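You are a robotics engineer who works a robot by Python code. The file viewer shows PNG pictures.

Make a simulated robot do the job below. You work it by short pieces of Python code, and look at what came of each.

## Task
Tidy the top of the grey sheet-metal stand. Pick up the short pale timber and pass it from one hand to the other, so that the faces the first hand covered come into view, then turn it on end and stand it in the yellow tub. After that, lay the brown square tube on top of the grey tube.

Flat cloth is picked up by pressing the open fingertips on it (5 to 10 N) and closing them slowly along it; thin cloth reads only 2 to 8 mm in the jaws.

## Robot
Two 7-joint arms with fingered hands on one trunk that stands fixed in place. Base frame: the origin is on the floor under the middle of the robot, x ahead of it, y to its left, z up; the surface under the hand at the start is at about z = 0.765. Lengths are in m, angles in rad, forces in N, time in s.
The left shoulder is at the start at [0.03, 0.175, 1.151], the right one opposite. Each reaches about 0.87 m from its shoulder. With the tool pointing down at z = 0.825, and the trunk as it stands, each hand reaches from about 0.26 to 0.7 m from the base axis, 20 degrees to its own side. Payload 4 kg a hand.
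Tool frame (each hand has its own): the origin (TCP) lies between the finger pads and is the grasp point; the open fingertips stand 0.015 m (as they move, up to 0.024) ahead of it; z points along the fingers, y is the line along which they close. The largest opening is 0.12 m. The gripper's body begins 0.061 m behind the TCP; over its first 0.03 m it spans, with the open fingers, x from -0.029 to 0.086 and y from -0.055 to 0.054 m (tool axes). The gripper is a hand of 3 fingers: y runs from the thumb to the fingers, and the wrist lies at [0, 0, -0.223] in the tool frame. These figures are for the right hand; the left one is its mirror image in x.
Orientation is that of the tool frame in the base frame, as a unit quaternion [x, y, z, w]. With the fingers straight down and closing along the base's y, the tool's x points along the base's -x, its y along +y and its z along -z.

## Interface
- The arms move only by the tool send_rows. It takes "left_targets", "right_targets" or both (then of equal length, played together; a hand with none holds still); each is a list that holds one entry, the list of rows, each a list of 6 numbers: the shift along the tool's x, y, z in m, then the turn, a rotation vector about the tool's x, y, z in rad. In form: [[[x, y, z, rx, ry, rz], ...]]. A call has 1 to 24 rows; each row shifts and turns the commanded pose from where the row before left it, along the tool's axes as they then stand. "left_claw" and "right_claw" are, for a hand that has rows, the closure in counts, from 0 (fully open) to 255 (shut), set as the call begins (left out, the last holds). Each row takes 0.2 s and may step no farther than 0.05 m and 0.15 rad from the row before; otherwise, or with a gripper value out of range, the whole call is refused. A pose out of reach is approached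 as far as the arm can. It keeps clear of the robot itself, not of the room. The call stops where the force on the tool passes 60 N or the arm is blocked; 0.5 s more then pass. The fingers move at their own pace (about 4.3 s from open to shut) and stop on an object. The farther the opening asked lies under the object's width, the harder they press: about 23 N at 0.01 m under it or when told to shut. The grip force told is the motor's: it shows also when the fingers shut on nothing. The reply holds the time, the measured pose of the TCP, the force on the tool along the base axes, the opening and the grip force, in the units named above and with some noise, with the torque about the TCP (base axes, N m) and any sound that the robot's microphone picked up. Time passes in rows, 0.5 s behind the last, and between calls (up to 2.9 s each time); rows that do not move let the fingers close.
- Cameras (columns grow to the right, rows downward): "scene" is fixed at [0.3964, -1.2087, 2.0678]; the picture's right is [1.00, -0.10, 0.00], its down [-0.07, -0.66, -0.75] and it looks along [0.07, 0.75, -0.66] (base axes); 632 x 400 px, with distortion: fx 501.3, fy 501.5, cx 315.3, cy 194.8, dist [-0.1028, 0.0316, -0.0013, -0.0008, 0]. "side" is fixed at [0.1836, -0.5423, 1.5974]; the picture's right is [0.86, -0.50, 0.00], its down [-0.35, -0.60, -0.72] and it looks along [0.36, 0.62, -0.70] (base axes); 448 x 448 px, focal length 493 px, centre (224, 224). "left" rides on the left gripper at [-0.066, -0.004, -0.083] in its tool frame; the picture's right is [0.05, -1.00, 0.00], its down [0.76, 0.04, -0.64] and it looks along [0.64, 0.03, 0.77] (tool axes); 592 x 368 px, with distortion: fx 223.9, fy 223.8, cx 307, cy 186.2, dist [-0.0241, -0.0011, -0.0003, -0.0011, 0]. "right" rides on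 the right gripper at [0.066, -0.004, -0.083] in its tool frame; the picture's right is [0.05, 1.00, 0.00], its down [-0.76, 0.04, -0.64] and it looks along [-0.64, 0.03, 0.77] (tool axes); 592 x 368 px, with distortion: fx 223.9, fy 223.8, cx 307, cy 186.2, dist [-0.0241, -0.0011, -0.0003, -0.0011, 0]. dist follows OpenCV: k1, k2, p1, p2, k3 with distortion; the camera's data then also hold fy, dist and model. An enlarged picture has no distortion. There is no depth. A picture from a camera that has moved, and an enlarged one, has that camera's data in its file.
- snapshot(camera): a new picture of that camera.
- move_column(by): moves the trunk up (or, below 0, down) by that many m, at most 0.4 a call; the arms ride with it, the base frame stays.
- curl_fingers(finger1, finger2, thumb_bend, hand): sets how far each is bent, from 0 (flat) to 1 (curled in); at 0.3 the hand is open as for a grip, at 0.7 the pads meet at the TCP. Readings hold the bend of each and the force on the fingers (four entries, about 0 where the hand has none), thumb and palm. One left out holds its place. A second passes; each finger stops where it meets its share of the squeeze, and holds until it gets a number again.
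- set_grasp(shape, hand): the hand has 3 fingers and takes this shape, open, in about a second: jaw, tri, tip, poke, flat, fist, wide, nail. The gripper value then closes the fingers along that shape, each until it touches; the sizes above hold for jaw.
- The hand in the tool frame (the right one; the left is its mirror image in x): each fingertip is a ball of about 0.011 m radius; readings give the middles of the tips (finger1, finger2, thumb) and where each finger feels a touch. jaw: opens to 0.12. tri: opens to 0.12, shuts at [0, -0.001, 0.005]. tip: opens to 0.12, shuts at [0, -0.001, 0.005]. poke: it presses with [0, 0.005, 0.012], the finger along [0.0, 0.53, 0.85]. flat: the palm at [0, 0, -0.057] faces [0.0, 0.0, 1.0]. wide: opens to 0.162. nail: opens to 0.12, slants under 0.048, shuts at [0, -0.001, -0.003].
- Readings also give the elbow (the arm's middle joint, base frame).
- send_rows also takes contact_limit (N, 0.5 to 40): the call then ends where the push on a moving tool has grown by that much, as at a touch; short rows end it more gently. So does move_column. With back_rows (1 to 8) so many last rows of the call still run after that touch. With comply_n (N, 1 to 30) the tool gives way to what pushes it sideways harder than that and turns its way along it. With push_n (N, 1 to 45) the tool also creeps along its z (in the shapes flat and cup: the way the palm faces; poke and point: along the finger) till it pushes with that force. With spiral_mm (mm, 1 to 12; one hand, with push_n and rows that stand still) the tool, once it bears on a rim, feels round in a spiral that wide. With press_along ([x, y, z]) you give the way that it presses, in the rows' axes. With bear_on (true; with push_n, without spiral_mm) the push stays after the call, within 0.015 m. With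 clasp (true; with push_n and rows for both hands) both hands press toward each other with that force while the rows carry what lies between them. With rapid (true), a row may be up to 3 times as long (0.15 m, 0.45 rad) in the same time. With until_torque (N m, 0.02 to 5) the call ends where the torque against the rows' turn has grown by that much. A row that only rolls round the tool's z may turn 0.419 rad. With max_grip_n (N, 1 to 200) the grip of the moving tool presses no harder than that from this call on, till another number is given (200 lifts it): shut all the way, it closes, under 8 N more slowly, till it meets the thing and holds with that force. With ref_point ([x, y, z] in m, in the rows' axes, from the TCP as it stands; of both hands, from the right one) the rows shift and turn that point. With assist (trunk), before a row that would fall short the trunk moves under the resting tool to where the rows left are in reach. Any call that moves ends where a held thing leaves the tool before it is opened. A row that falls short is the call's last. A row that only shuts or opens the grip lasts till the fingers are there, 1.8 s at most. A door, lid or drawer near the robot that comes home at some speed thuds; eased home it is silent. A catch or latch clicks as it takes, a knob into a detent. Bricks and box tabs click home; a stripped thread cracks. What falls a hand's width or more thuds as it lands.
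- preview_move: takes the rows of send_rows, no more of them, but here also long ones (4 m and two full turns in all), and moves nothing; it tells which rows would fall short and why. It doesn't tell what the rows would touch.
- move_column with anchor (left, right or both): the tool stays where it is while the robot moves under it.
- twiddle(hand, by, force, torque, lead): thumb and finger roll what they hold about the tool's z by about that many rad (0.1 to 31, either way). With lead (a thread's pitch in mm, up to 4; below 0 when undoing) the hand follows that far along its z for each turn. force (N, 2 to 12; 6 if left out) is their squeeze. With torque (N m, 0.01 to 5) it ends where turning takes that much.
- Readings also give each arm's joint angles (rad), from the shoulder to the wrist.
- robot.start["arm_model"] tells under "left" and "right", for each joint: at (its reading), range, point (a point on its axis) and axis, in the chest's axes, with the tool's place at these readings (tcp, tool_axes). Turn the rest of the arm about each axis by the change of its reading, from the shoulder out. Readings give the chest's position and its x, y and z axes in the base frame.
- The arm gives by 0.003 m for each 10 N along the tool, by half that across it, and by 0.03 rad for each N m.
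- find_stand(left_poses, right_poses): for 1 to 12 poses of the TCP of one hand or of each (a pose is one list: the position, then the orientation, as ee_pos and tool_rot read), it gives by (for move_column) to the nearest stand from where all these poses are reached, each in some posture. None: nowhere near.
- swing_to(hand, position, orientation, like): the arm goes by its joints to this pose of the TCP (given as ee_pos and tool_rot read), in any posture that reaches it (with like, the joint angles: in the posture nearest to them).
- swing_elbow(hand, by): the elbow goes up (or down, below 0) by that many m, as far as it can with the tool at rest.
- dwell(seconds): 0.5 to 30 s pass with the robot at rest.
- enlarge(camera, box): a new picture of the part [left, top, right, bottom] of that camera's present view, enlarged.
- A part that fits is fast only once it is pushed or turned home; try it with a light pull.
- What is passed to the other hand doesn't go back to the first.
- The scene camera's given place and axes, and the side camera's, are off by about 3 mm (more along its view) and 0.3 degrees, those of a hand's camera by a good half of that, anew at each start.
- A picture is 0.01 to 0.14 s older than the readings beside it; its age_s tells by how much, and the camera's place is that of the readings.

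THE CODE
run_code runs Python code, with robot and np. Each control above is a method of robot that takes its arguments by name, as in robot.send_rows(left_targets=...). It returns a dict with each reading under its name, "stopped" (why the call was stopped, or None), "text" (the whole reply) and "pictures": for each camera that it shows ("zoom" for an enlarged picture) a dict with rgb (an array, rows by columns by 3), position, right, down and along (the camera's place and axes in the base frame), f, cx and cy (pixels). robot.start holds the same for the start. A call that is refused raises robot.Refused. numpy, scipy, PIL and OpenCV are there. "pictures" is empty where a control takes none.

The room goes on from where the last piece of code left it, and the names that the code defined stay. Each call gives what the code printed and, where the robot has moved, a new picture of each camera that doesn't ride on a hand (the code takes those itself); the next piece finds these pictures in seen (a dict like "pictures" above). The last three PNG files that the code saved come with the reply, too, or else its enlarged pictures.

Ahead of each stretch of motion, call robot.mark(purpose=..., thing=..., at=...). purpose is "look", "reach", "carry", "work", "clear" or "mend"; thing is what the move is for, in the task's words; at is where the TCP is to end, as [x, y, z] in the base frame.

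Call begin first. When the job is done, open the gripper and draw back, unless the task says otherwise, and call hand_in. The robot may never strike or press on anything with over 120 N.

Request:
begin()

```text
The code runs in /workdir/runs/start0.
time: 0.0
left_ee_pos: [0.5172, 0.3406, 1.1978]
left_tool_rot: [0.0, 1.0, -0.001, 0.0]
left_contact_force: [-0.1, -0.3, 0.3]
left_ft_torque: [-0.01, -0.02, 0.02]
left_opening: 0.12
left_grasp_force: 0.0
left_shape: jaw
left_bend: [0.3, 0.3, 0.3]
left_finger forces: [0.1, 0.0, 0.0, 0.0, 0.0, 0.0]
left_fingertips: [[-0.0149, 0.0707, 0.0047], [0.0149, 0.0711, 0.0053], [0.0, -0.0721, 0.0027]]
left_joint angles: [0.035, 0.475, -0.155, 1.119, -0.274, 1.494, 1.412]
left_elbow: [0.2144, 0.2833, 1.411]
right_ee_pos: [0.48, -0.1363, 1.1968]
right_tool_rot: [0.0, 1.0, 0.0, 0.0]
right_contact_force: [0.2, -0.2, -0.8]
right_ft_torque: [0.01, 0.01, -0.03]
right_opening: 0.1199
right_grasp_force: 0.0
right_shape: jaw
right_bend: [0.3, 0.3, 0.3]
right_finger forces: [0.1, 0.0, 0.0, 0.1, 0.1, 0.1]
right_fingertips: [[0.0154, 0.0704, 0.0051], [-0.0147, 0.0701, 0.0049], [0.0, -0.072, 0.0038]]
right_joint angles: [-0.093, 0.408, 0.26, 1.463, -0.436, 1.421, -1.138]
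right_elbow: [0.193, -0.2518, 1.4358]
trunk travel left (down, up): [-0.213, 0.327]
chest position: [0.0003, 0.0, 1.1512]
chest axes: [[1.0, 0.0, -0.0004], [0.0, 1.0, 0.0], [0.0004, 0.0, 1.0]]
at 0 s; pictures: scene, side
```

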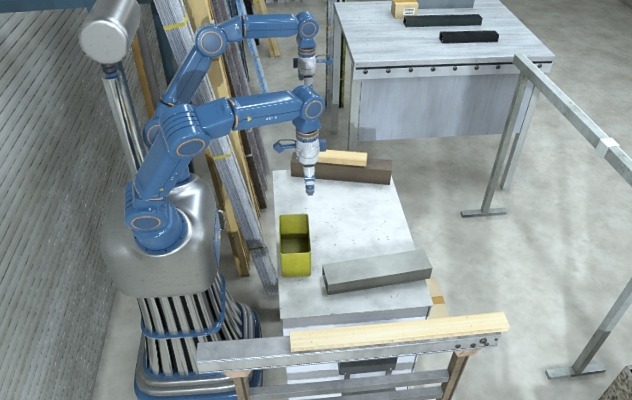

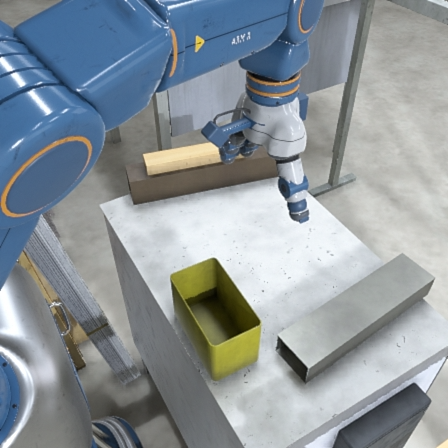

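```python
from PIL import Image
import json
print(robot.start.keys())
print(robot.start['arm_model'])
P={}
for c in ['scene','side','left','right']:
    r=robot.snapshot(camera=c)
    P[c]=r['pictures'][c]
    print(c,{k:v for k,v in P[c].items() if k!='rgb'})
def save(p,name,s=1):
    im=Image.fromarray(np.asarray(p['rgb']).astype(np.uint8))
    if s!=1: im=im.resize((int(im.width*s),int(im.height*s)),Image.BICUBIC)
    im.save(name)
save(P['left'],'l.png',2);save(P['right'],'r.png',2);save(P['scene'],'s.png',2)
```

```text
dict_keys(['stopped', 'text', 'time', 'left_ee_pos', 'left_tool_rot', 'left_contact_force', 'left_ft_torque', 'left_opening', 'left_grasp_force', 'left_shape', 'left_bend', 'left_finger forces', 'left_fingertips', 'left_joint angles', 'left_elbow', 'right_ee_pos', 'right_tool_rot', 'right_contact_force', 'right_ft_torque', 'right_opening', 'right_grasp_force', 'right_shape', 'right_bend', 'right_finger forces', 'right_fingertips', 'right_joint angles', 'right_elbow', 'trunk travel left (down, up)', 'chest position', 'chest axes', 'pictures', 'arm_model'])
{'left': {'at': [0.03456, 0.47543, -0.15603, 1.11911, -0.27437, 1.49348, 1.41267], 'range': [[-2.25147, 2.25147], [-1.46608, 2.05949], [-2.56563, 2.56563], [0.03491, 2.56563], [-2.86234, 2.86234], [-2.00713, 2.00713], [-3.00197, 3.00197]], 'point': [[0.0296, 0.1201, -0.1501], [0.0295, 0.175, 0.0002], [0.0752, 0.2069, 0.0831], [0.2131, 0.2821, 0.2588], [0.311, 0.3076, 0.2858], [0.5167, 0.3404, 0.2698], [0.5167, 0.3404, 0.1998]], 'axis': [[-0.0004, 0.3429, 0.9394], [-0.0345, 0.9388, -0.3427], [-0.4571, -0.3197, -0.83], [-0.1722, 0.9473, -0.2701], [-0.9846, -0.157, 0.0769], [-0.1575, 0.9875, 0.0], [-0.0003, 0.0, 1.0]], 'slides': [False, False, False, False, False, False, False], 'tcp': [0.5167, 0.3404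, 0.0472], 'tool_axes': [[-1.0, 0.0001, -0.0003], [0.0001, 1.0, 0.0], [0.0003, 0.0, -1.0]]}, 'right': {'at': [-0.0918, 0.40893, 0.25936, 1.46259, -0.43703, 1.4207, -1.13761], 'range': [[-2.25147, 2.25147], [-1.46608, 2.05949], [-2.56563, 2.56563], [0.03491, 2.56563], [-2.86234, 2.86234], [-2.00713, 2.00713], [-3.00197, 3.00197]], 'point': [[0.0296, -0.1202, -0.1501], [0.0295, -0.175, 0.0002], [0.069, -0.203, 0.0875], [0.1922, -0.2522, 0.2824], [0.2912, -0.2232, 0.3], [0.4787, -0.1365, 0.2688], [0.4787, -0.1365, 0.1988]], 'axis': [[0.0004, 0.3429, -0.9394], [-0.0918, 0.9354, 0.3414], [0.3957, -0.2804, 0.8746], [-0.323, 0.8489, 0.4183], [0.8974, 0.4151, -0.1494], [-0.4199, 0.9076, -0.0003], [0.0003, -0.0001, -1.0]], 'slides': [False, False, False, False, False, False, False], 'tcp': [0.4787, -0.1365, 0.0462], 'tool_axes': [[-1.0, 0.0, -0.0003], [0.0, 1.0, -0.0001], [0.0003, -0.0001, -1.0]]}}
scene {'position': array([ 0.3964, -1.2087,  2.0678]), 'right': array([ 0.9951, -0.0987,  0.    ]), 'down': array([-0.0653, -0.6588, -0.7495]), 'along': array([ 0.074 ,  0.7458, -0.6621]), 'f': 501.3, 'cx': 315.3, 'cy': 194.8, 'fy': 501.5, 'dist': array([-0.1028,  0.0316, -0.0013, -0.0008,  0.    ]), 'model': 'radial', 'age_s': 0.082}
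side {'position': array([ 0.1836, -0.5423,  1.5974]), 'right': array([ 0.8637, -0.504 ,  0.    ]), 'down': array([-0.3511, -0.6017, -0.7174]), 'along': array([ 0.3615,  0.6196, -0.6967]), 'f': 492.7, 'cx': 224.0, 'cy': 224.0, 'age_s': 0.079}
left {'position': array([0.5845, 0.3378, 1.2804]), 'right': array([-5.430e-02, -9.985e-01, -9.000e-04]), 'down': array([-0.7647,  0.041 ,  0.643 ]), 'along': array([-0.642 ,  0.0355, -0.7659]), 'f': 223.9, 'cx': 307.0, 'cy': 186.2, 'fy': 223.8, 'dist': array([-0.0241, -0.0011, -0.0003, -0.0011,  0.    ]), 'model': 'radial', 'age_s': 0.049}
right {'position': array([ 0.4141, -0.1399,  1.2799]), 'right': array([-5.380e-02,  9.985e-01, -3.000e-04]), 'down': array([0.764 , 0.0414, 0.644 ]), 'along': array([ 0.643 ,  0.0345, -0.7651]), 'f': 223.9, 'cx': 307.0, 'cy': 186.2, 'fy': 223.8, 'dist': array([-0.0241, -0.0011, -0.0003, -0.0011,  0.    ]), 'model': 'radial', 'age_s': 0.029}
at 0 s; pictures: l.png, r.png, s.png
```

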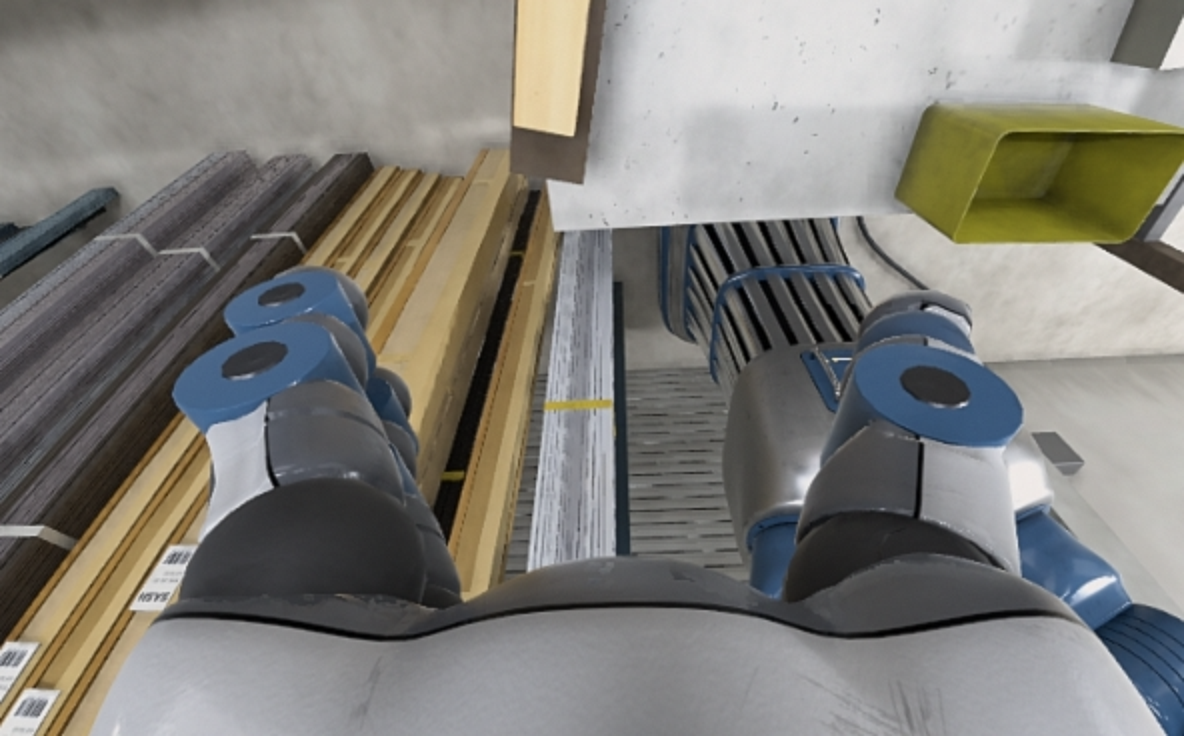

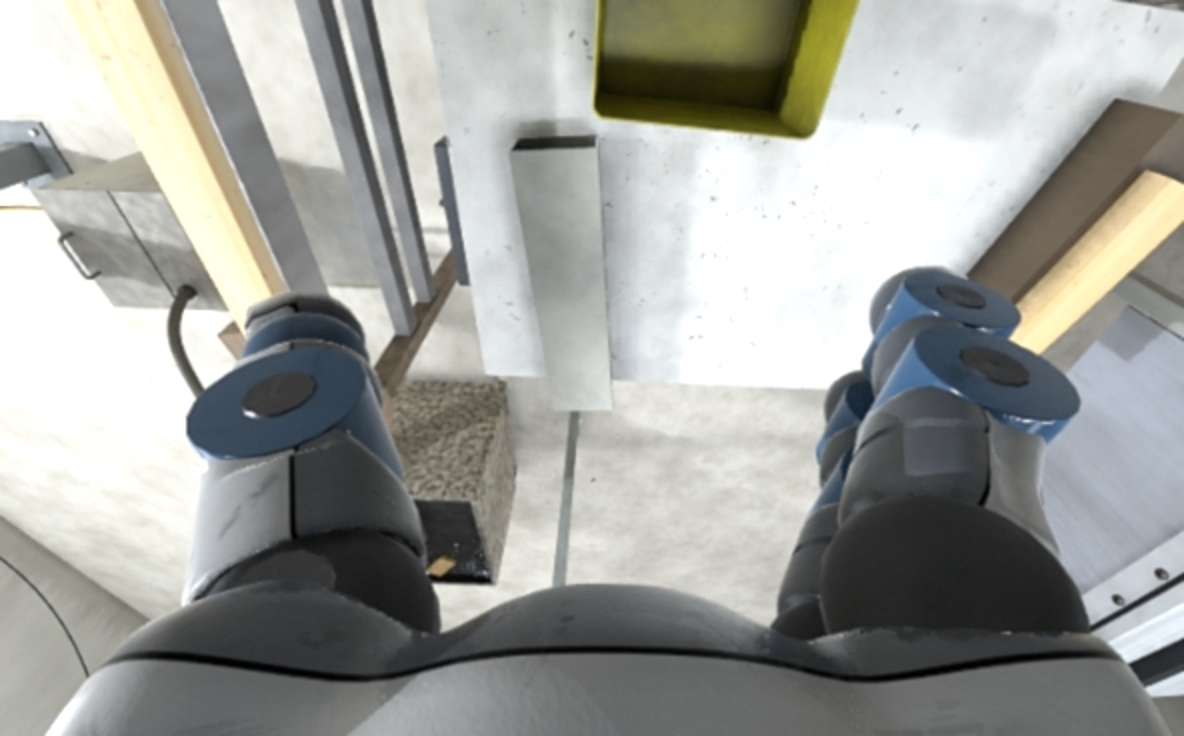

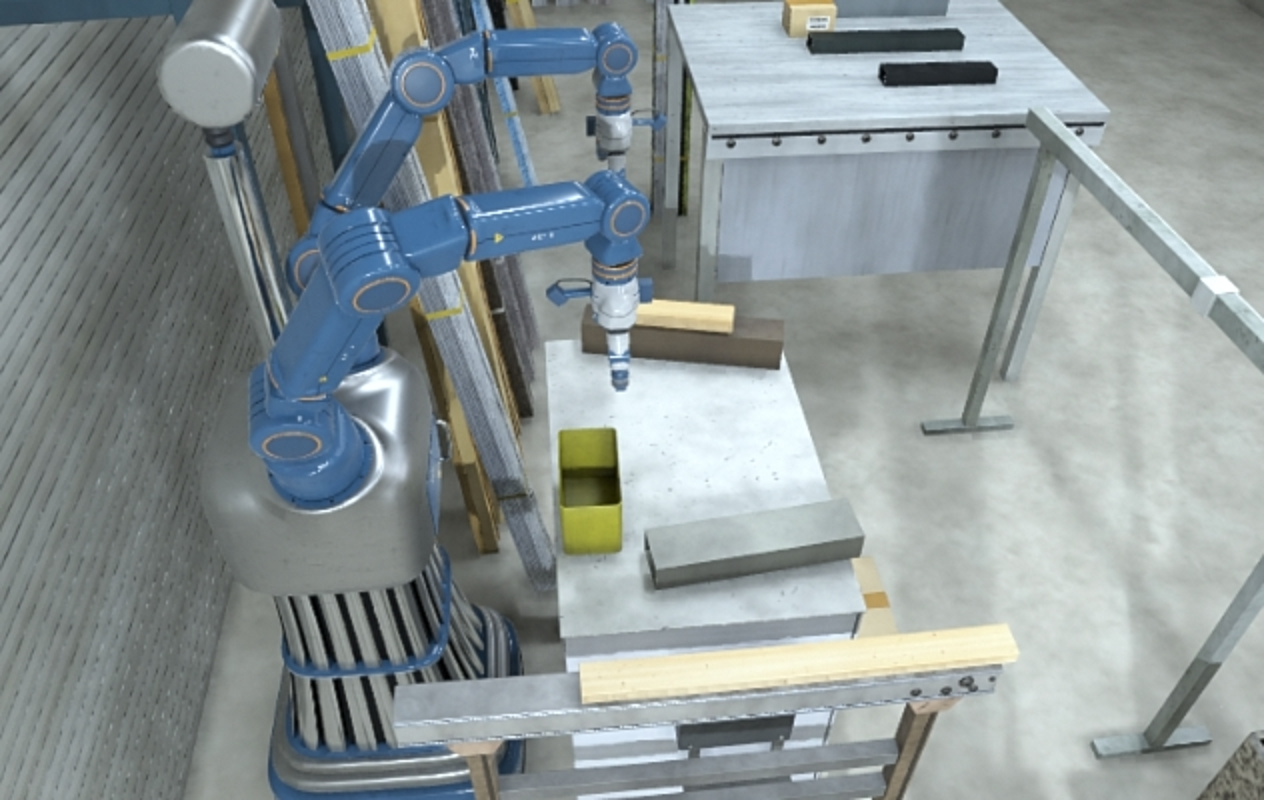

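```python
Z={}
def zoom(cam,box,name):
    r=robot.enlarge(camera=cam,box=box)
    p=r['pictures']['zoom']; Z[name]=p
    print(name,p['rgb'].shape,{k:v for k,v in p.items() if k!='rgb'})
    save(p,name+'.png')
    return p
zoom('scene',[280,130,400,210],'a1')
zoom('side',[110,120,290,220],'a2')
zoom('left',[220,0,340,120],'a3')
```

```text
a1 (396, 632, 3) {'position': array([ 0.3964, -1.2087,  2.0678]), 'right': array([ 0.9951, -0.0987,  0.    ]), 'down': array([-0.0653, -0.6588, -0.7495]), 'along': array([ 0.074 ,  0.7458, -0.6621]), 'f': 2469.7, 'cx': 193.2, 'cy': 320.4, 'age_s': 0.082}
a2 (448, 448, 3) {'position': array([ 0.1836, -0.5423,  1.5974]), 'right': array([ 0.8637, -0.504 ,  0.    ]), 'down': array([-0.3511, -0.6017, -0.7174]), 'along': array([ 0.3615,  0.6196, -0.6967]), 'f': 1226.3, 'cx': 283.7, 'cy': 358.4, 'age_s': 0.079}
a3 (373, 592, 3) {'position': array([0.5845, 0.3378, 1.2804]), 'right': array([-5.430e-02, -9.985e-01, -9.000e-04]), 'down': array([-0.7647,  0.041 ,  0.643 ]), 'along': array([-0.642 ,  0.0355, -0.7659]), 'f': 675.3, 'cx': 378.6, 'cy': 573.3, 'age_s': 0.049}
at 0 s; pictures: a1.png, a2.png, a3.png
```

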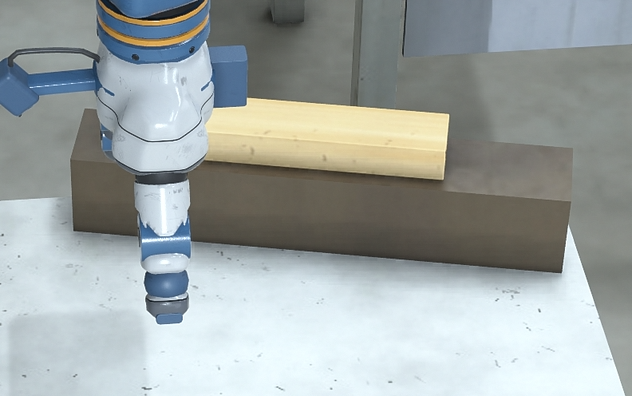

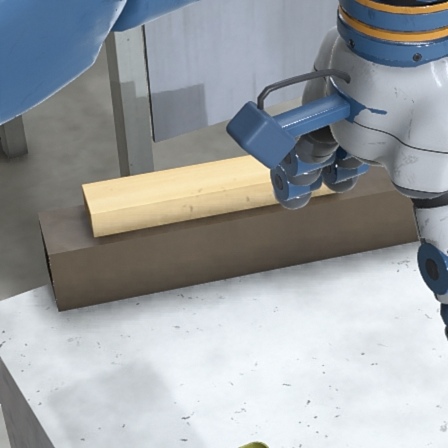

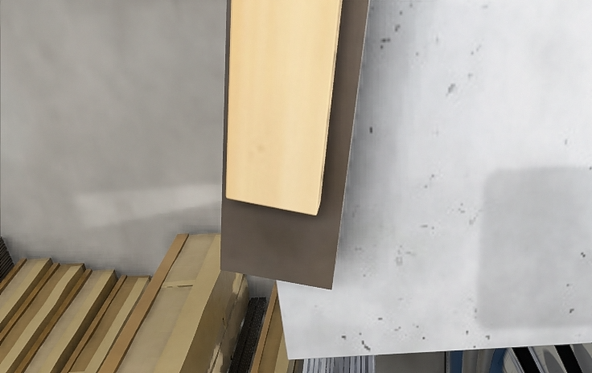

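```python
zoom('scene',[315,235,440,305],'b1')
zoom('side',[265,235,445,395],'b2')
zoom('side',[155,250,285,390],'b3')
```

```text
b1 (396, 632, 3) {'position': array([ 0.3964, -1.2087,  2.0678]), 'right': array([ 0.9951, -0.0987,  0.    ]), 'down': array([-0.0653, -0.6588, -0.7495]), 'along': array([ 0.074 ,  0.7458, -0.6621]), 'f': 2504.2, 'cx': 1.3, 'cy': -181.5, 'age_s': 0.082}
b2 (448, 448, 3) {'position': array([ 0.1836, -0.5423,  1.5974]), 'right': array([ 0.8637, -0.504 ,  0.    ]), 'down': array([-0.3511, -0.6017, -0.7174]), 'along': array([ 0.3615,  0.6196, -0.6967]), 'f': 1226.3, 'cx': -102.0, 'cy': -2.5, 'age_s': 0.079}
b3 (448, 448, 3) {'position': array([ 0.1836, -0.5423,  1.5974]), 'right': array([ 0.8637, -0.504 ,  0.    ]), 'down': array([-0.3511, -0.6017, -0.7174]), 'along': array([ 0.3615,  0.6196, -0.6967]), 'f': 1576.6, 'cx': 236.8, 'cy': -83.2, 'age_s': 0.079}
at 0 s; pictures: b1.png, b2.png, b3.png
```

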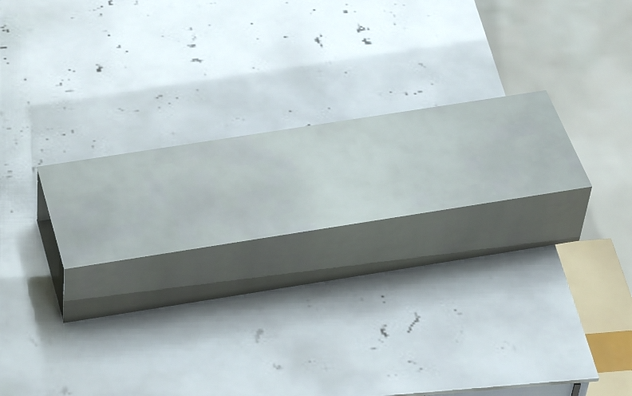

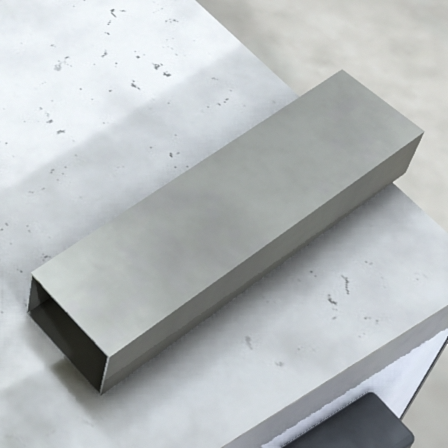

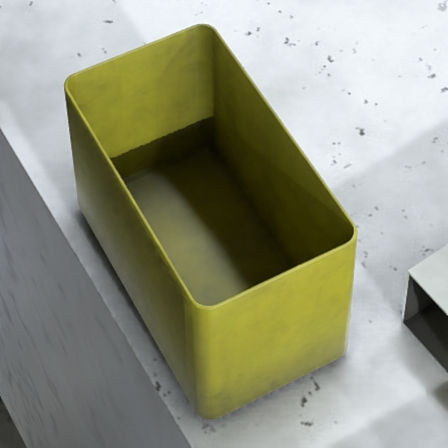

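```python
zoom('scene',[255,205,335,285],'c1')
zoom('right',[200,55,360,215],'c2')
zoom('right',[452,35,592,185],'c3')
```

```text
c1 (396, 632, 3) {'position': array([ 0.3964, -1.2087,  2.0678]), 'right': array([ 0.9951, -0.0987,  0.    ]), 'down': array([-0.0653, -0.6588, -0.7495]), 'along': array([ 0.074 ,  0.7458, -0.6621]), 'f': 2467.0, 'cx': 416.3, 'cy': -50.5, 'age_s': 0.082}
c2 (373, 592, 3) {'position': array([ 0.4141, -0.1399,  1.2799]), 'right': array([-5.380e-02,  9.985e-01, -3.000e-04]), 'down': array([0.764 , 0.0414, 0.644 ]), 'along': array([ 0.643 ,  0.0345, -0.7651]), 'f': 516.2, 'cx': 358.9, 'cy': 306.4, 'age_s': 0.029}
c3 (373, 592, 3) {'position': array([ 0.4141, -0.1399,  1.2799]), 'right': array([-5.380e-02,  9.985e-01, -3.000e-04]), 'down': array([0.764 , 0.0414, 0.644 ]), 'along': array([ 0.643 ,  0.0345, -0.7651]), 'f': 520.0, 'cx': -184.1, 'cy': 375.9, 'age_s': 0.029}
at 0 s; pictures: c1.png, c2.png, c3.png
```

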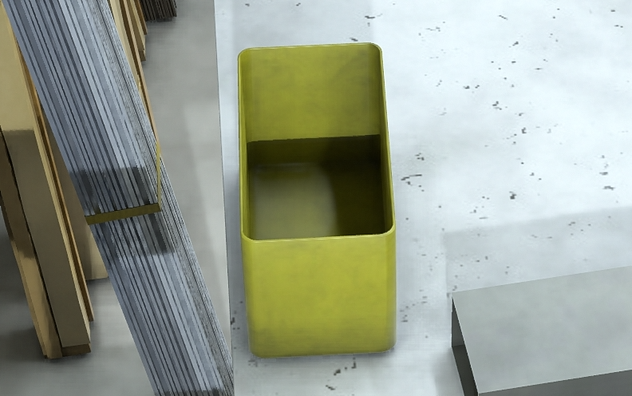

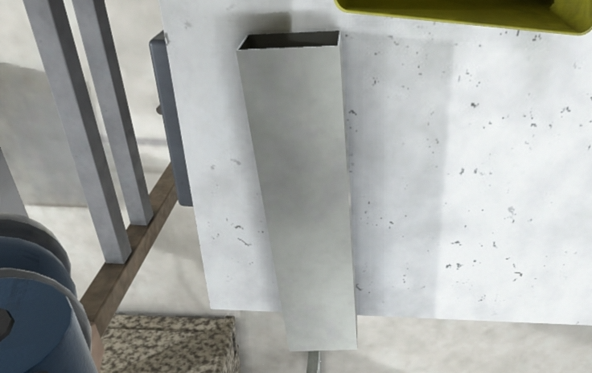

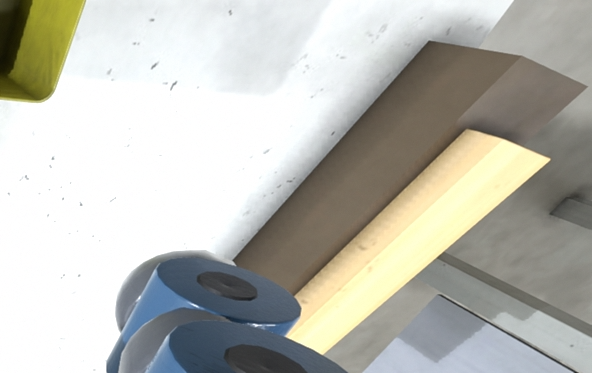

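```python
import cv2
np.set_printoptions(precision=4,suppress=True,linewidth=160)
def ray(p,u,v):
    if isinstance(p,str): p=Z[p]
    if 'dist' in p:
        K=np.array([[p['f'],0,p['cx']],[0,p.get('fy',p['f']),p['cy']],[0,0,1]])
        x,y=cv2.undistortPoints(np.array([[[u,v]]],float),K,np.array(p['dist'],float))[0,0]
    else:
        x=(u-p['cx'])/p['f'];y=(v-p['cy'])/p['f']
    d=np.array(p['along'])+x*np.array(p['right'])+y*np.array(p['down'])
    return np.array(p['position'],float),d/np.linalg.norm(d)
def proj(p,X):
    if isinstance(p,str): p=Z[p]
    d=np.array(X)-p['position']
    x=d@p['right']/(d@p['along']);y=d@p['down']/(d@p['along'])
    if 'dist' in p:
        k1,k2,p1,p2,k3=p['dist'];r2=x*x+y*y
        q=1+k1*r2+k2*r2**2+k3*r2**3
        x,y=x*q+2*p1*x*y+p2*(r2+2*x*x),y*q+p1*(r2+2*y*y)+2*p2*x*y
    return np.array([p['cx']+p['f']*x,p['cy']+p.get('fy',p['f'])*y])
def tri(*obs):
    A=np.zeros((3,3));b=np.zeros(3)
    for p,u,v in obs:
        o,d=ray(p,u,v);M=np.eye(3)-np.outer(d,d);A+=M;b+=M@o
    X=np.linalg.solve(A,b)
    res=[np.linalg.norm(np.cross(X-ray(*ob)[0],ray(*ob)[1])) for ob in obs]
    return X,np.array(res)
def onz(p,u,v,z):
    o,d=ray(p,u,v);return o+d*(z-o[2])/d[2]
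print('grey top near-left',tri(('b1',37,167),('b2',32,273),('c2',339,45)))
print('grey top near-right',tri(('b1',65,268),('b2',108,357),('c2',237,51)))
print('grey top far-left',tri(('b1',546,90),('b2',342,70),('c2',357,350)))
print('grey top far-right',tri(('b1',592,187),('b2',424,132),('c2',287,351)))
print('grey bot near-right',tri(('b1',63,322),('b2',102,395),('c2',248,35)))
print('grey bot far-right',tri(('b1',580,240),('b2',406,174)))
print('brown bot near-right',tri(('a1',74,231),('a2',59,311),('c3',430,41)))
print('brown top near-right',tri(('a1',71,159),('a2',49,254),('c3',521,56),('a3',332,289)))
print('brown top near-left',tri(('a1',85,109),('a2',39,213),('c3',587,87),('a3',221,270)))
print('timber top near-right',tri(('a2',91,214),('c3',501,139),('a3',317,215)))
print('timber top near-left',tri(('a2',82,185),('c3',550,159),('a3',226,197)))
print('timber bot near-right',tri(('a2',95,237),('c3',467,129)))
for n,o in [('bot far',('a1',562,272,.765)),('bot near',('a1',74,231,.765))]:print(n,onz(*o))
print('tub', tri(('c1',238,49),('b3',62,80)),tri(('c1',381,41),('b3',210,21)),tri(('c1',396,233),('b3',360,234)),tri(('c1',243,241),('b3',199,312)))
```

```text
grey top near-left (array([ 0.5238, -0.1515,  0.823 ]), array([0.0024, 0.003 , 0.0019]))
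grey top near-right (array([ 0.5321, -0.2343,  0.8222]), array([0.0026, 0.0028, 0.001 ]))
grey top far-left (array([ 0.8699, -0.1184,  0.8228]), array([0.0025, 0.0027, 0.0007]))
grey top far-right (array([ 0.876 , -0.2045,  0.8244]), array([0.0026, 0.0014, 0.0014]))
grey bot near-right (array([ 0.5324, -0.2349,  0.7685]), array([0.0023, 0.0033, 0.0018]))
grey bot far-right (array([ 0.876 , -0.2057,  0.7724]), array([0.0026, 0.0026]))
brown bot near-right (array([0.4531, 0.373 , 0.7685]), array([0.0023, 0.0029, 0.0015]))
brown top near-right (array([0.4525, 0.3739, 0.8423]), array([0.003 , 0.003 , 0.0008, 0.0018]))
brown top near-left (array([0.4684, 0.4403, 0.8427]), array([0.0026, 0.0038, 0.0004, 0.0027]))
timber top near-right (array([0.5005, 0.3758, 0.869 ]), array([0.002 , 0.0007, 0.0021]))
timber top near-left (array([0.5119, 0.4238, 0.8699]), array([0.0025, 0.0013, 0.002 ]))
timber bot near-right (array([0.5001, 0.3688, 0.8466]), array([0.0019, 0.0019]))
bot far [0.8469 0.2884 0.765 ]
bot near [0.4545 0.3802 0.765 ]
tub (array([0.3943, 0.0191, 0.8947]), array([0.0023, 0.0023])) (array([0.4926, 0.0188, 0.8922]), array([0.0031, 0.0031])) (array([ 0.487 , -0.1538,  0.889 ]), array([0.0019, 0.0019])) (array([ 0.3892, -0.1528,  0.8908]), array([0.0023, 0.0023]))
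at 0 s; pictures: none, as the robot has not moved
```

```python
def zs(cam,box,name,s=2):
    r=robot.enlarge(camera=cam,box=box)
    p=r['pictures']['zoom']; Z[name]=p
    save(p,name+'.png',s); print(name,p['f'],p['rgb'].shape)
zs('scene',[300,140,405,200],'d1')
zs('side',[115,140,190,215],'d2')
zs('side',[225,130,300,205],'d3')
```

```text
d1 3005.5 (396, 632, 3)
d2 2943.1 (448, 448, 3)
d3 2943.1 (448, 448, 3)
at 0 s; pictures: d1.png, d2.png, d3.png
```

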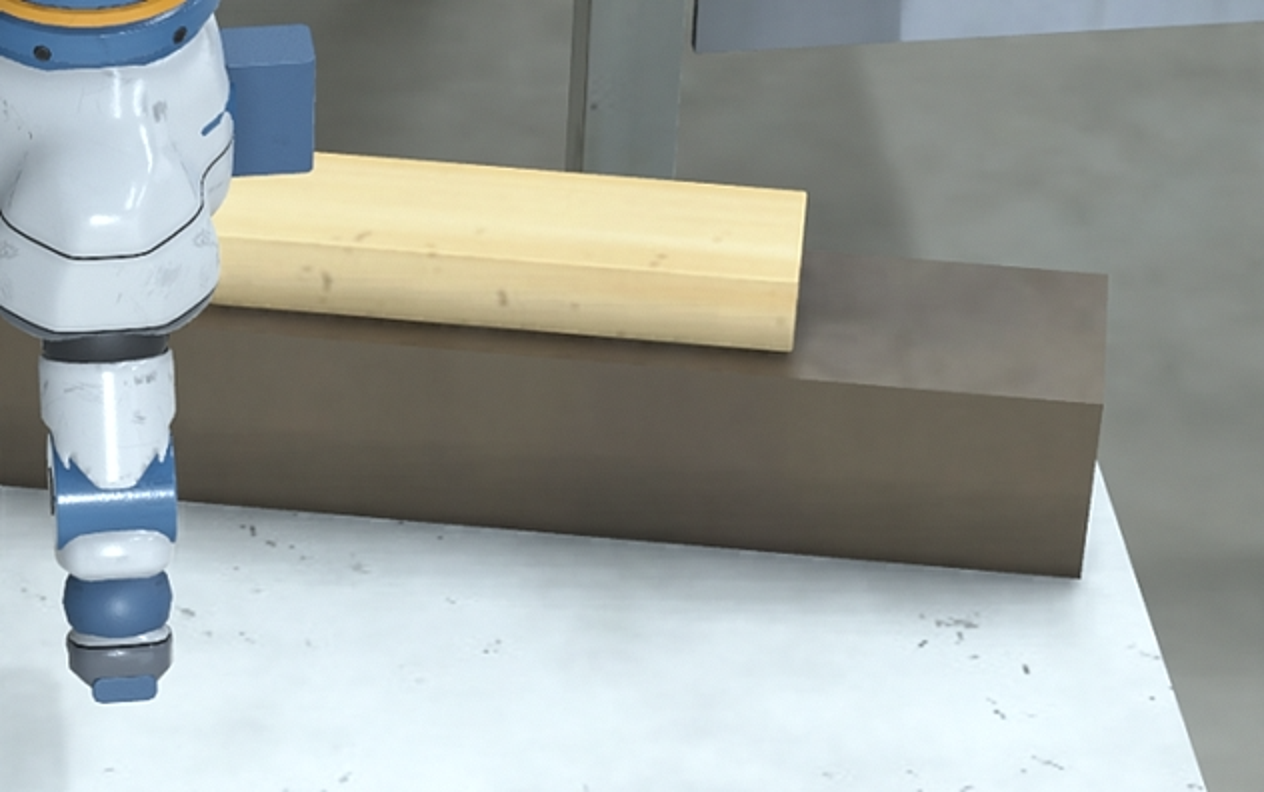

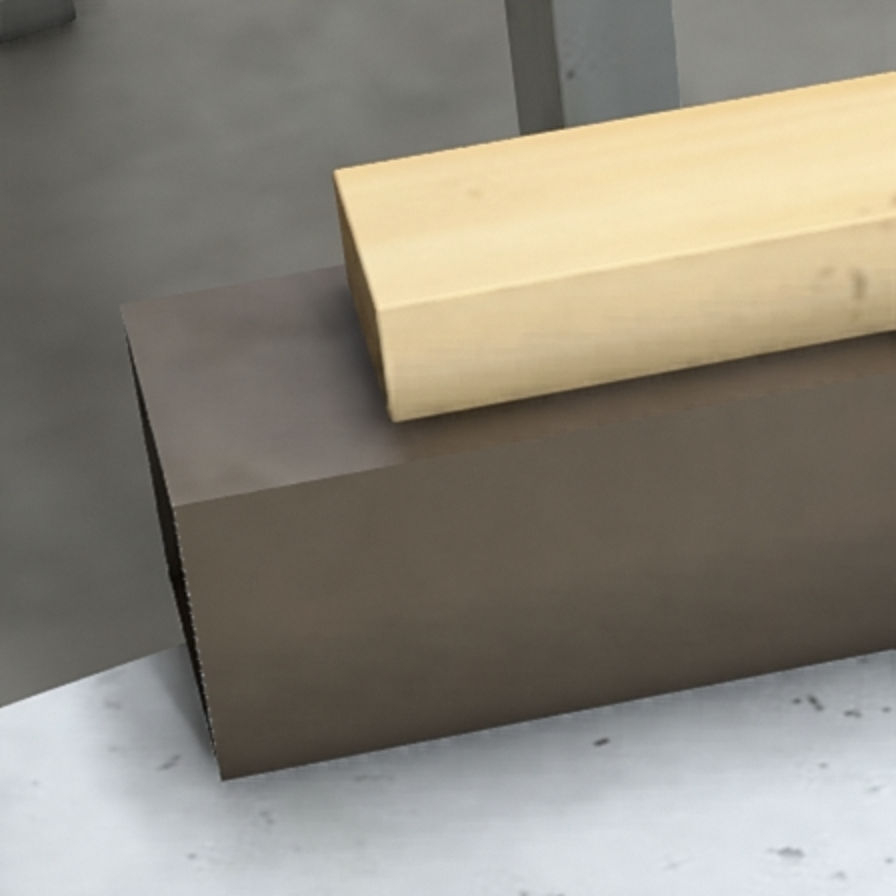

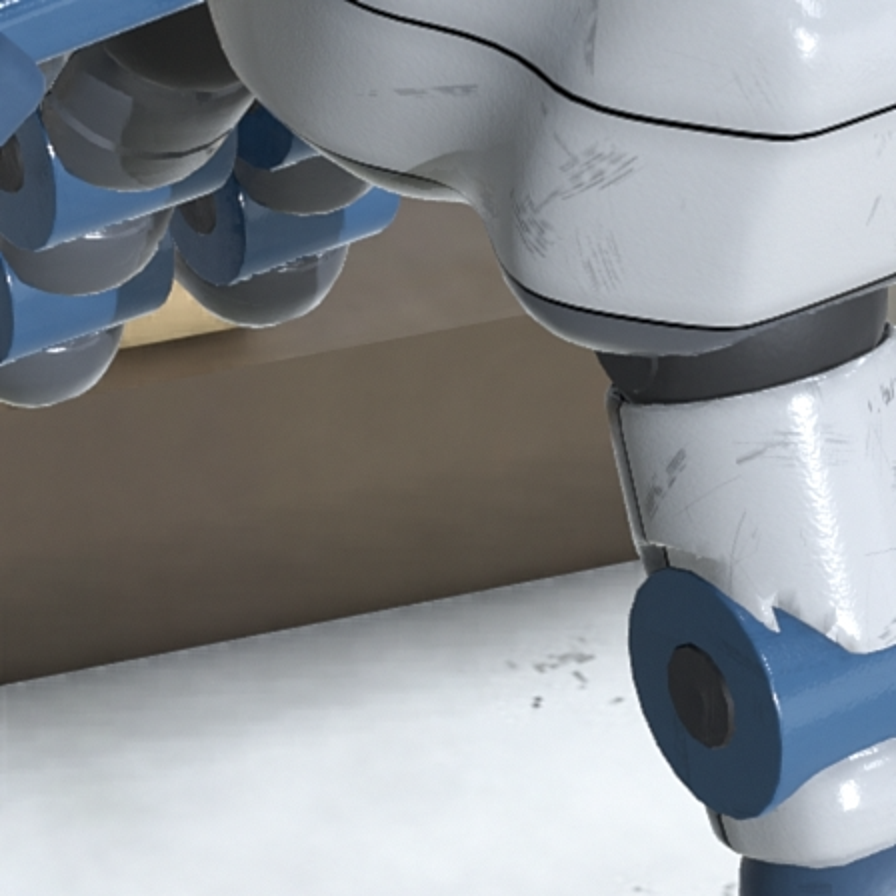

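```python
from scipy.spatial.transform import Rotation as Rot, Slerp
from scipy.optimize import least_squares
camof={'a1':'scene','a2':'side','a3':'left','b1':'scene','b2':'side','b3':'side','c1':'scene','c2':'right','c3':'right','d1':'scene','d2':'side','d3':'side'}
cams=['scene','side','left','right']
def corr(p,c):
    q=dict(p);B=np.array([p['right'],p['down'],p['along']]).T
    q['position']=p['position']+B@c[:3]
    B2=B@Rot.from_rotvec(c[3:]).as_matrix()
    q['right'],q['down'],q['along']=B2.T
    return q
# obj, (l,w,h) with l=-1 near, w=+1 left, h=0/1
OBS=[('g',(-1,1,1),'b1',37,167),('g',(-1,1,1),'b2',32,273),('g',(-1,1,1),'c2',339,45),
('g',(-1,-1,1),'b1',65,268),('g',(-1,-1,1),'b2',108,357),('g',(-1,-1,1),'c2',237,51),
('g',(1,1,1),'b1',546,90),('g',(1,1,1),'b2',342,70),('g',(1,1,1),'c2',357,350),
('g',(1,-1,1),'b1',592,187),('g',(1,-1,1),'b2',424,132),('g',(1,-1,1),'c2',287,351),
('g',(-1,-1,0),'b1',63,322),('g',(-1,-1,0),'b2',102,395),('g',(-1,-1,0),'c2',248,35),
('g',(1,-1,0),'b1',580,240),('g',(1,-1,0),'b2',406,174),
('b',(-1,-1,0),'a1',74,231),('b',(-1,-1,0),'d2',110.5,390),('b',(-1,-1,0),'c3',430,41),
('b',(-1,-1,1),'a1',71,159),('b',(-1,-1,1),'d2',87,253),('b',(-1,-1,1),'c3',521,56),('b',(-1,-1,1),'a3',332,289),
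('b',(-1,1,1),'a1',85,109),('b',(-1,1,1),'d2',60,152.5),('b',(-1,1,1),'c3',587,87),('b',(-1,1,1),'a3',221,270),
('b',(1,-1,0),'d1',540.5,289),('b',(1,-1,1),'d1',551.5,202),('b',(1,1,1),'d1',554,137),
('t',(-1,-1,1),'d2',191,154),('t',(-1,-1,1),'c3',501,139),('t',(-1,-1,1),'a3',318,215),
('t',(-1,1,1),'d2',166.5,85),('t',(-1,1,1),'c3',550,159),('t',(-1,1,1),'a3',226,197),
('t',(-1,-1,0),'d2',196,211.5),('t',(-1,-1,0),'c3',467,129),
('t',(1,-1,0),'d1',396.5,176),('t',(1,-1,1),'d1',399.5,141),('t',(1,1,1),'d1',403.5,95.5),
]
def corner(x,o,c):
    z0=x[0]
    i={'g':1,'b':7,'t':13}[o]; cx,cy,yaw,L,W,H=x[i:i+6]
    if o=='t': z0+=x[12]
    a=np.array([np.cos(yaw),np.sin(yaw)]);b=np.array([-a[1],a[0]])
    xy=np.array([cx,cy])+a*L/2*c[0]+b*W/2*c[1]
    return np.array([*xy,z0+H*c[2]])
def res(x):
    r=[]
    C={c:x[19+6*i:25+6*i] for i,c in enumerate(cams)}
    for o,c,n,u,v in OBS:
        p=corr(Z[n],C[camof[n]]);X=corner(x,o,c)
        r+=list((proj(p,X)-[u,v])/1.0)
    for c in cams:
        s=1 if c in('scene','side') else .6
        r+=list(C[c][:3]/(np.array([.002,.002,.004])*s))+list(C[c][3:]/(.004*s))
    r.append((x[0]-.765)/.004)
    return np.array(r)
x0=np.r_[.765,.7,-.177,.09,.345,.085,.055,.657,.368,-.21,.4,.07,.07,.63,.37,-.21,.25,.05,.027,np.zeros(24)]
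s=least_squares(res,x0,x_scale=0.01);X=s.x
sd=np.sqrt(np.diag(np.linalg.inv(s.jac.T@s.jac)))
print(X[0],'\ngrey',X[1:7],'\nbrown',X[7:13],'\ntimber',X[13:19]);print(sd[:19]);print(X[19:].reshape(4,6));print(np.std(s.fun),np.abs(s.fun).max())
CC={c:X[19+6*i:25+6*i] for i,c in enumerate(cams)}
def cz(n):return corr(Z[n],CC[camof[n]])
for a,b in [((238,49),(62,80)),((381,41),(210,21)),((396,233),(360,234)),((243,241),(199,312))]: print(tri((cz('c1'),*a),(cz('b3'),*b)))
PS={c:corr(P[c],CC[c]) for c in cams}
for uv in [(546,341),(560,637),(865,610)]: print('stand',onz(PS['scene'],uv[0]/2,uv[1]/2,X[0]))
print('strap mid',tri((PS['scene'],445/2,314/2),(PS['left'],578/2,405/2)))
```

```text
0.7671624293995876 
grey [ 0.6995 -0.176   0.0931  0.347   0.0845  0.0543] 
brown [ 0.6546  0.3615 -0.2323  0.4024  0.0694  0.0744] 
timber [ 0.629   0.3714 -0.2294  0.2532  0.0499  0.0289]
[0.0019 0.0014 0.0012 0.0021 0.0009 0.0005 0.0007 0.0015 0.0016 0.003  0.001  0.0006 0.0005 0.0014 0.0015 0.004  0.0008 0.0005 0.0004]
[[ 0.0005  0.0009 -0.0013 -0.001  -0.0017  0.    ]
 [-0.0017 -0.0004  0.0012  0.0012 -0.001   0.0011]
 [ 0.0002 -0.0002 -0.0014  0.0004  0.0003  0.0005]
 [ 0.0001 -0.0002  0.0002  0.001   0.0004 -0.0011]]
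0.5905686703191539 2.256325356746629
(array([0.3928, 0.0239, 0.8896]), array([0.0001, 0.0001]))
(array([0.4913, 0.0228, 0.888 ]), array([0.0007, 0.0007]))
(array([ 0.4863, -0.1494,  0.883 ]), array([0.0003, 0.0003]))
(array([ 0.3881, -0.1474,  0.8836]), array([0.0001, 0.0001]))
stand [0.3788 0.4208 0.7672]
stand [ 0.3744 -0.3088  0.7672]
stand [ 0.8563 -0.3079  0.7672]
strap mid (array([0.1827, 0.4064, 0.8632]), array([0., 0.]))
at 0 s; pictures: none, as the robot has not moved
```

```python
AM=robot.start['arm_model']
def fk(h,q,chest=np.array([0,0,1.1512])):
    m=AM[h];R=np.eye(3);t=np.zeros(3);pts=[]
    for i in range(7):
        p=np.array(m['point'][i]);a=np.array(m['axis'][i]);a/=np.linalg.norm(a)
        pts.append(R@p+t+chest)
        Ri=Rot.from_rotvec(a*(q[i]-m['at'][i])).as_matrix()
        t=R@(p-Ri@p)+t;R=R@Ri
    return R@np.array(m['tcp'])+t+chest,R@np.array(m['tool_axes']).T,np.array(pts)
def ik(h,p,R,q0,chest=np.array([0,0,1.1512]),w=0.003):
    rg=np.array(AM[h]['range']);q0=np.clip(q0,rg[:,0]+1e-3,rg[:,1]-1e-3)
    def f(q):
        pp,RR,_=fk(h,q,chest)
        return np.r_[pp-p,0.3*Rot.from_matrix(RR@R.T).as_rotvec(),w*(q-q0)]
    s=least_squares(f,q0,bounds=(rg[:,0],rg[:,1]))
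    return s.x,np.linalg.norm(s.fun[:6])
for q4 in [0.035,.2,.3,.4,.5,.6,.8,1.1,2,2.5]:
    q=np.array(AM['left']['at']);q[3]=q4
    _,_,pts=fk('left',q);print(q4,np.linalg.norm(pts[5]-pts[1]))
R0=np.diag([-1.,1,-1])
def Rz(a):return Rot.from_rotvec([0,0,a]).as_matrix()
def Ry(a):return Rot.from_rotvec([0,a,0]).as_matrix()
def Rx(a):return Rot.from_rotvec([a,0,0]).as_matrix()
def ori(yaw,tilt): return Rz(yaw)@Ry(-tilt)@R0   # fingers lean toward +yaw direction
def pose(p,R):return [float(v) for v in np.r_[p,Rot.from_matrix(R).as_quat()]]
print(ori(0,.3)[:,2])
for name,p,yaw in [('timber',[.605,.377,.861],-.229),('brown',[.6546,.3615,.82],-.232),('place',[.6995,-.176,.874],.093),('place-2',[.68,-.178,.874],.093)]:
    for t in [0,10,20,30,35,40,45,50]:
        R=ori(yaw,np.radians(t));w=np.array(p)-.223*R[:,2]
        r=robot.find_stand(left_poses=[pose(p,R)])
        print(name,t,round(np.linalg.norm(w-[.03,.175,1.151]),3),round(np.linalg.norm((w-[.03,.175,1.151])[:2]),3),r['text'][:150])
```

```text
0.035 0.6411922858403724
0.2 0.6440367989467851
0.3 0.6436319047746663
0.4 0.6416207767811506
0.5 0.6380084654621346
0.6 0.6328040430819043
0.8 0.6176751249857135
1.1 0.5834958368370295
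2 0.40707569094087603
2.5 0.27135540370200284
[ 0.2955  0.     -0.9553]
timber 0 0.613 0.609 by: -0.1
timber 10 0.581 0.577 by: 0.0
timber 20 0.553 0.547 by: -0.1
timber 30 0.528 0.519 by: -0.1
timber 35 0.517 0.506 by: 0.0
timber 40 0.509 0.495 by: 0.0
timber 45 0.502 0.484 by: 0.0
timber 50 0.496 0.474 by: 0.0
brown 0 0.661 0.652 by: None
brown 10 0.629 0.619 by: None
brown 20 0.599 0.587 by: -0.1
brown 30 0.575 0.558 by: -0.1
brown 35 0.565 0.545 by: -0.1
brown 40 0.556 0.532 by: -0.1
brown 45 0.549 0.521 by: -0.1
brown 50 0.544 0.511 by: -0.1
place 0 0.758 0.756 by: None
place 10 0.726 0.724 by: None
place 20 0.696 0.693 by: None
place 30 0.67 0.665 by: None
place 35 0.659 0.652 by: None
place 40 0.649 0.64 by: None
place 45 0.641 0.63 by: None
place 50 0.634 0.62 by: None
place-2 0 0.742 0.74 by: None
place-2 10 0.71 0.708 by: None
place-2 20 0.681 0.678 by: None
place-2 30 0.655 0.65 by: None
place-2 35 0.644 0.637 by: None
place-2 40 0.635 0.626 by: None
place-2 45 0.626 0.615 by: None
place-2 50 0.62 0.605 by: -0.1
at 0 s; pictures: scene, side
```

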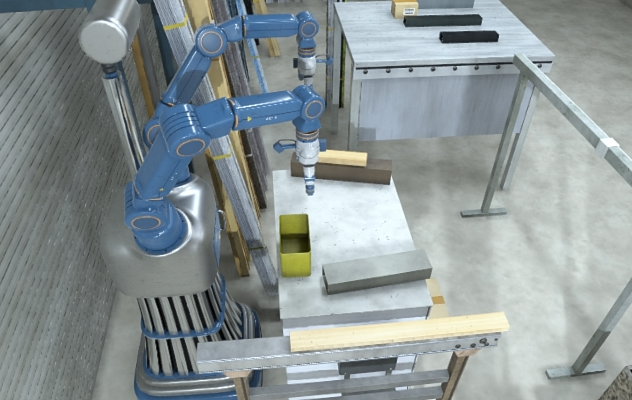

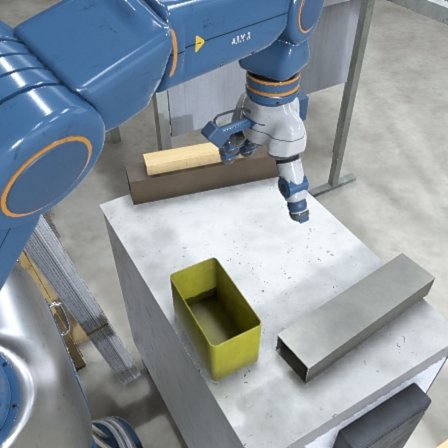

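```python
last=robot.start
def meas(h,r=None):
    r=r or last
    return np.array(r[h+'_ee_pos'],float),Rot.from_quat(r[h+'_tool_rot']).as_matrix()
def torows(start,poses):
    p,R=start;rows=[]
    for p2,R2 in poses:
        rows.append([float(v) for v in np.r_[R.T@(np.array(p2)-p),Rot.from_matrix(R.T@R2).as_rotvec()]])
        p,R=np.array(p2,float),R2
    return rows
for t in [35,40,45]:
  for x in [.70,.69,.68,.67]:
    T=np.radians(t);y=-.176+(x-.6995)*.093
    ps=[([.6546,.3615,.93],ori(-.232,T)),([.6546,.3615,.822],ori(-.232,T)),([.68,.3,1.05],ori(-.2,T)),([.70,0,1.08],ori(0,T)),([x,y,1.0],ori(.093,T)),([x,y,.876],ori(.093,T))]
    r=robot.preview_move(left_targets=[torows(meas('left'),ps)])
    print(t,x,r['text'][:600])
print(r.keys())
```

```text
35 0.7 left hand would fall short: row 5, 6 (row 5: the arm would meet the other arm; short by 0.109 m and 0.052 rad; no clear posture reaches the last pose from here; it does with the tool turned by [-0.262, -0.401, -0.209] rad about the base axes; with assist the robot looks for a place from which the rows are in reach)
left fingertips at the last pose, as now bent (base frame): [[0.709, -0.103, 0.88], [0.684, -0.106, 0.862], [0.708, -0.247, 0.872]]
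35 0.69 left hand would fall short: row 5, 6 (row 5: the arm would meet the other arm; short by 0.109 m and 0.052 rad; the last pose is in reach with the trunk moved by -0.1 m; with assist the robot looks for a place from which the rows are in reach)
left fingertips at the last pose, as now bent (base frame): [[0.699, -0.104, 0.88], [0.674, -0.107, 0.862], [0.698, -0.248, 0.872]]
35 0.68 left hand would fall short: row 5, 6 (row 5: the arm would meet the other arm; short by 0.11 m and 0.052 rad; another posture of the arm reaches the last pose; with assist the robot looks for a place from which the rows are in reach)
left fingertips at the last pose, as now bent (base frame): [[0.689, -0.105, 0.88], [0.664, -0.108, 0.862], [0.688, -0.249, 0.872]]
35 0.67 left hand would fall short: row 5, 6 (row 5: the arm would meet the other arm; short by 0.137 m and 0.07 rad; another posture of the arm reaches the last pose; with assist the robot looks for a place from which the rows are in reach)
left fingertips at the last pose, as now bent (base frame): [[0.679, -0.106, 0.88], [0.654, -0.108, 0.862], [0.678, -0.25, 0.872]]
40 0.7 left hand would fall short: row 5, 6 (row 5: the arm would meet the other arm; short by 0.121 m and 0.07 rad; the last pose is in reach with the trunk moved by -0.05 m; with assist the robot looks for a place from which the rows are in reach)
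left fingertips at the last pose, as now bent (base frame): [[0.708, -0.103, 0.881], [0.685, -0.106, 0.862], [0.709, -0.247, 0.873]]
40 0.69 left hand would fall short: row 5, 6 (row 5: the arm would meet the other arm; short by 0.134 m and 0.07 rad; another posture of the arm reaches the last pose; with assist the robot looks for a place from which the rows are in reach)
left fingertips at the last pose, as now bent (base frame): [[0.698, -0.104, 0.881], [0.675, -0.106, 0.862], [0.699, -0.248, 0.872]]
40 0.68 left hand would fall short: row 5, 6 (row 5: the arm would meet the other arm; short by 0.135 m and 0.07 rad; another posture of the arm reaches the last pose; with assist the robot looks for a place from which the rows are in reach)
left fingertips at the last pose, as now bent (base frame): [[0.688, -0.105, 0.881], [0.665, -0.107, 0.862], [0.689, -0.249, 0.873]]
40 0.67 left hand would fall short: row 5, 6 (row 5: the arm would meet the other arm; short by 0.137 m and 0.07 rad; another posture of the arm reaches the last pose; with assist the robot looks for a place from which the rows are in reach)
left fingertips at the last pose, as now bent (base frame): [[0.678, -0.106, 0.881], [0.655, -0.108, 0.862], [0.679, -0.25, 0.873]]
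45 0.7 left hand would fall short: row 5, 6 (row 5: the arm would meet the other arm; short by 0.145 m and 0.07 rad; another posture of the arm reaches the last pose; with assist the robot looks for a place from which the rows are in reach)
left fingertips at the last pose, as now bent (base frame): [[0.707, -0.104, 0.882], [0.686, -0.105, 0.861], [0.709, -0.247, 0.872]]
45 0.69 left hand would fall short: row 5, 6 (row 5: the arm would meet the other arm; short by 0.146 m and 0.07 rad; another posture of the arm reaches the last pose; with assist the robot looks for a place from which the rows are in reach)
left fingertips at the last pose, as now bent (base frame): [[0.697, -0.104, 0.882], [0.676, -0.106, 0.861], [0.699, -0.248, 0.873]]
45 0.68 left hand would fall short: row 5, 6 (row 5: the arm would meet the other arm; short by 0.163 m and 0.07 rad; another posture of the arm reaches the last pose; with assist the robot looks for a place from which the rows are in reach)
left fingertips at the last pose, as now bent (base frame): [[0.687, -0.105, 0.882], [0.666, -0.107, 0.861], [0.689, -0.249, 0.873]]
45 0.67 left hand would fall short: row 5, 6 (row 5: the arm would meet the other arm; short by 0.165 m and 0.07 rad; another posture of the arm reaches the last pose; with assist the robot looks for a place from which the rows are in reach)
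left fingertips at the last pose, as now bent (base frame): [[0.677, -0.106, 0.882], [0.656, -0.108, 0.861], [0.679, -0.25, 0.872]]
dict_keys(['stopped', 'text', 'left hand would fall short', 'left fingertips at the last pose, as now bent (base frame)', 'pictures'])
at 0 s; pictures: scene, side
```

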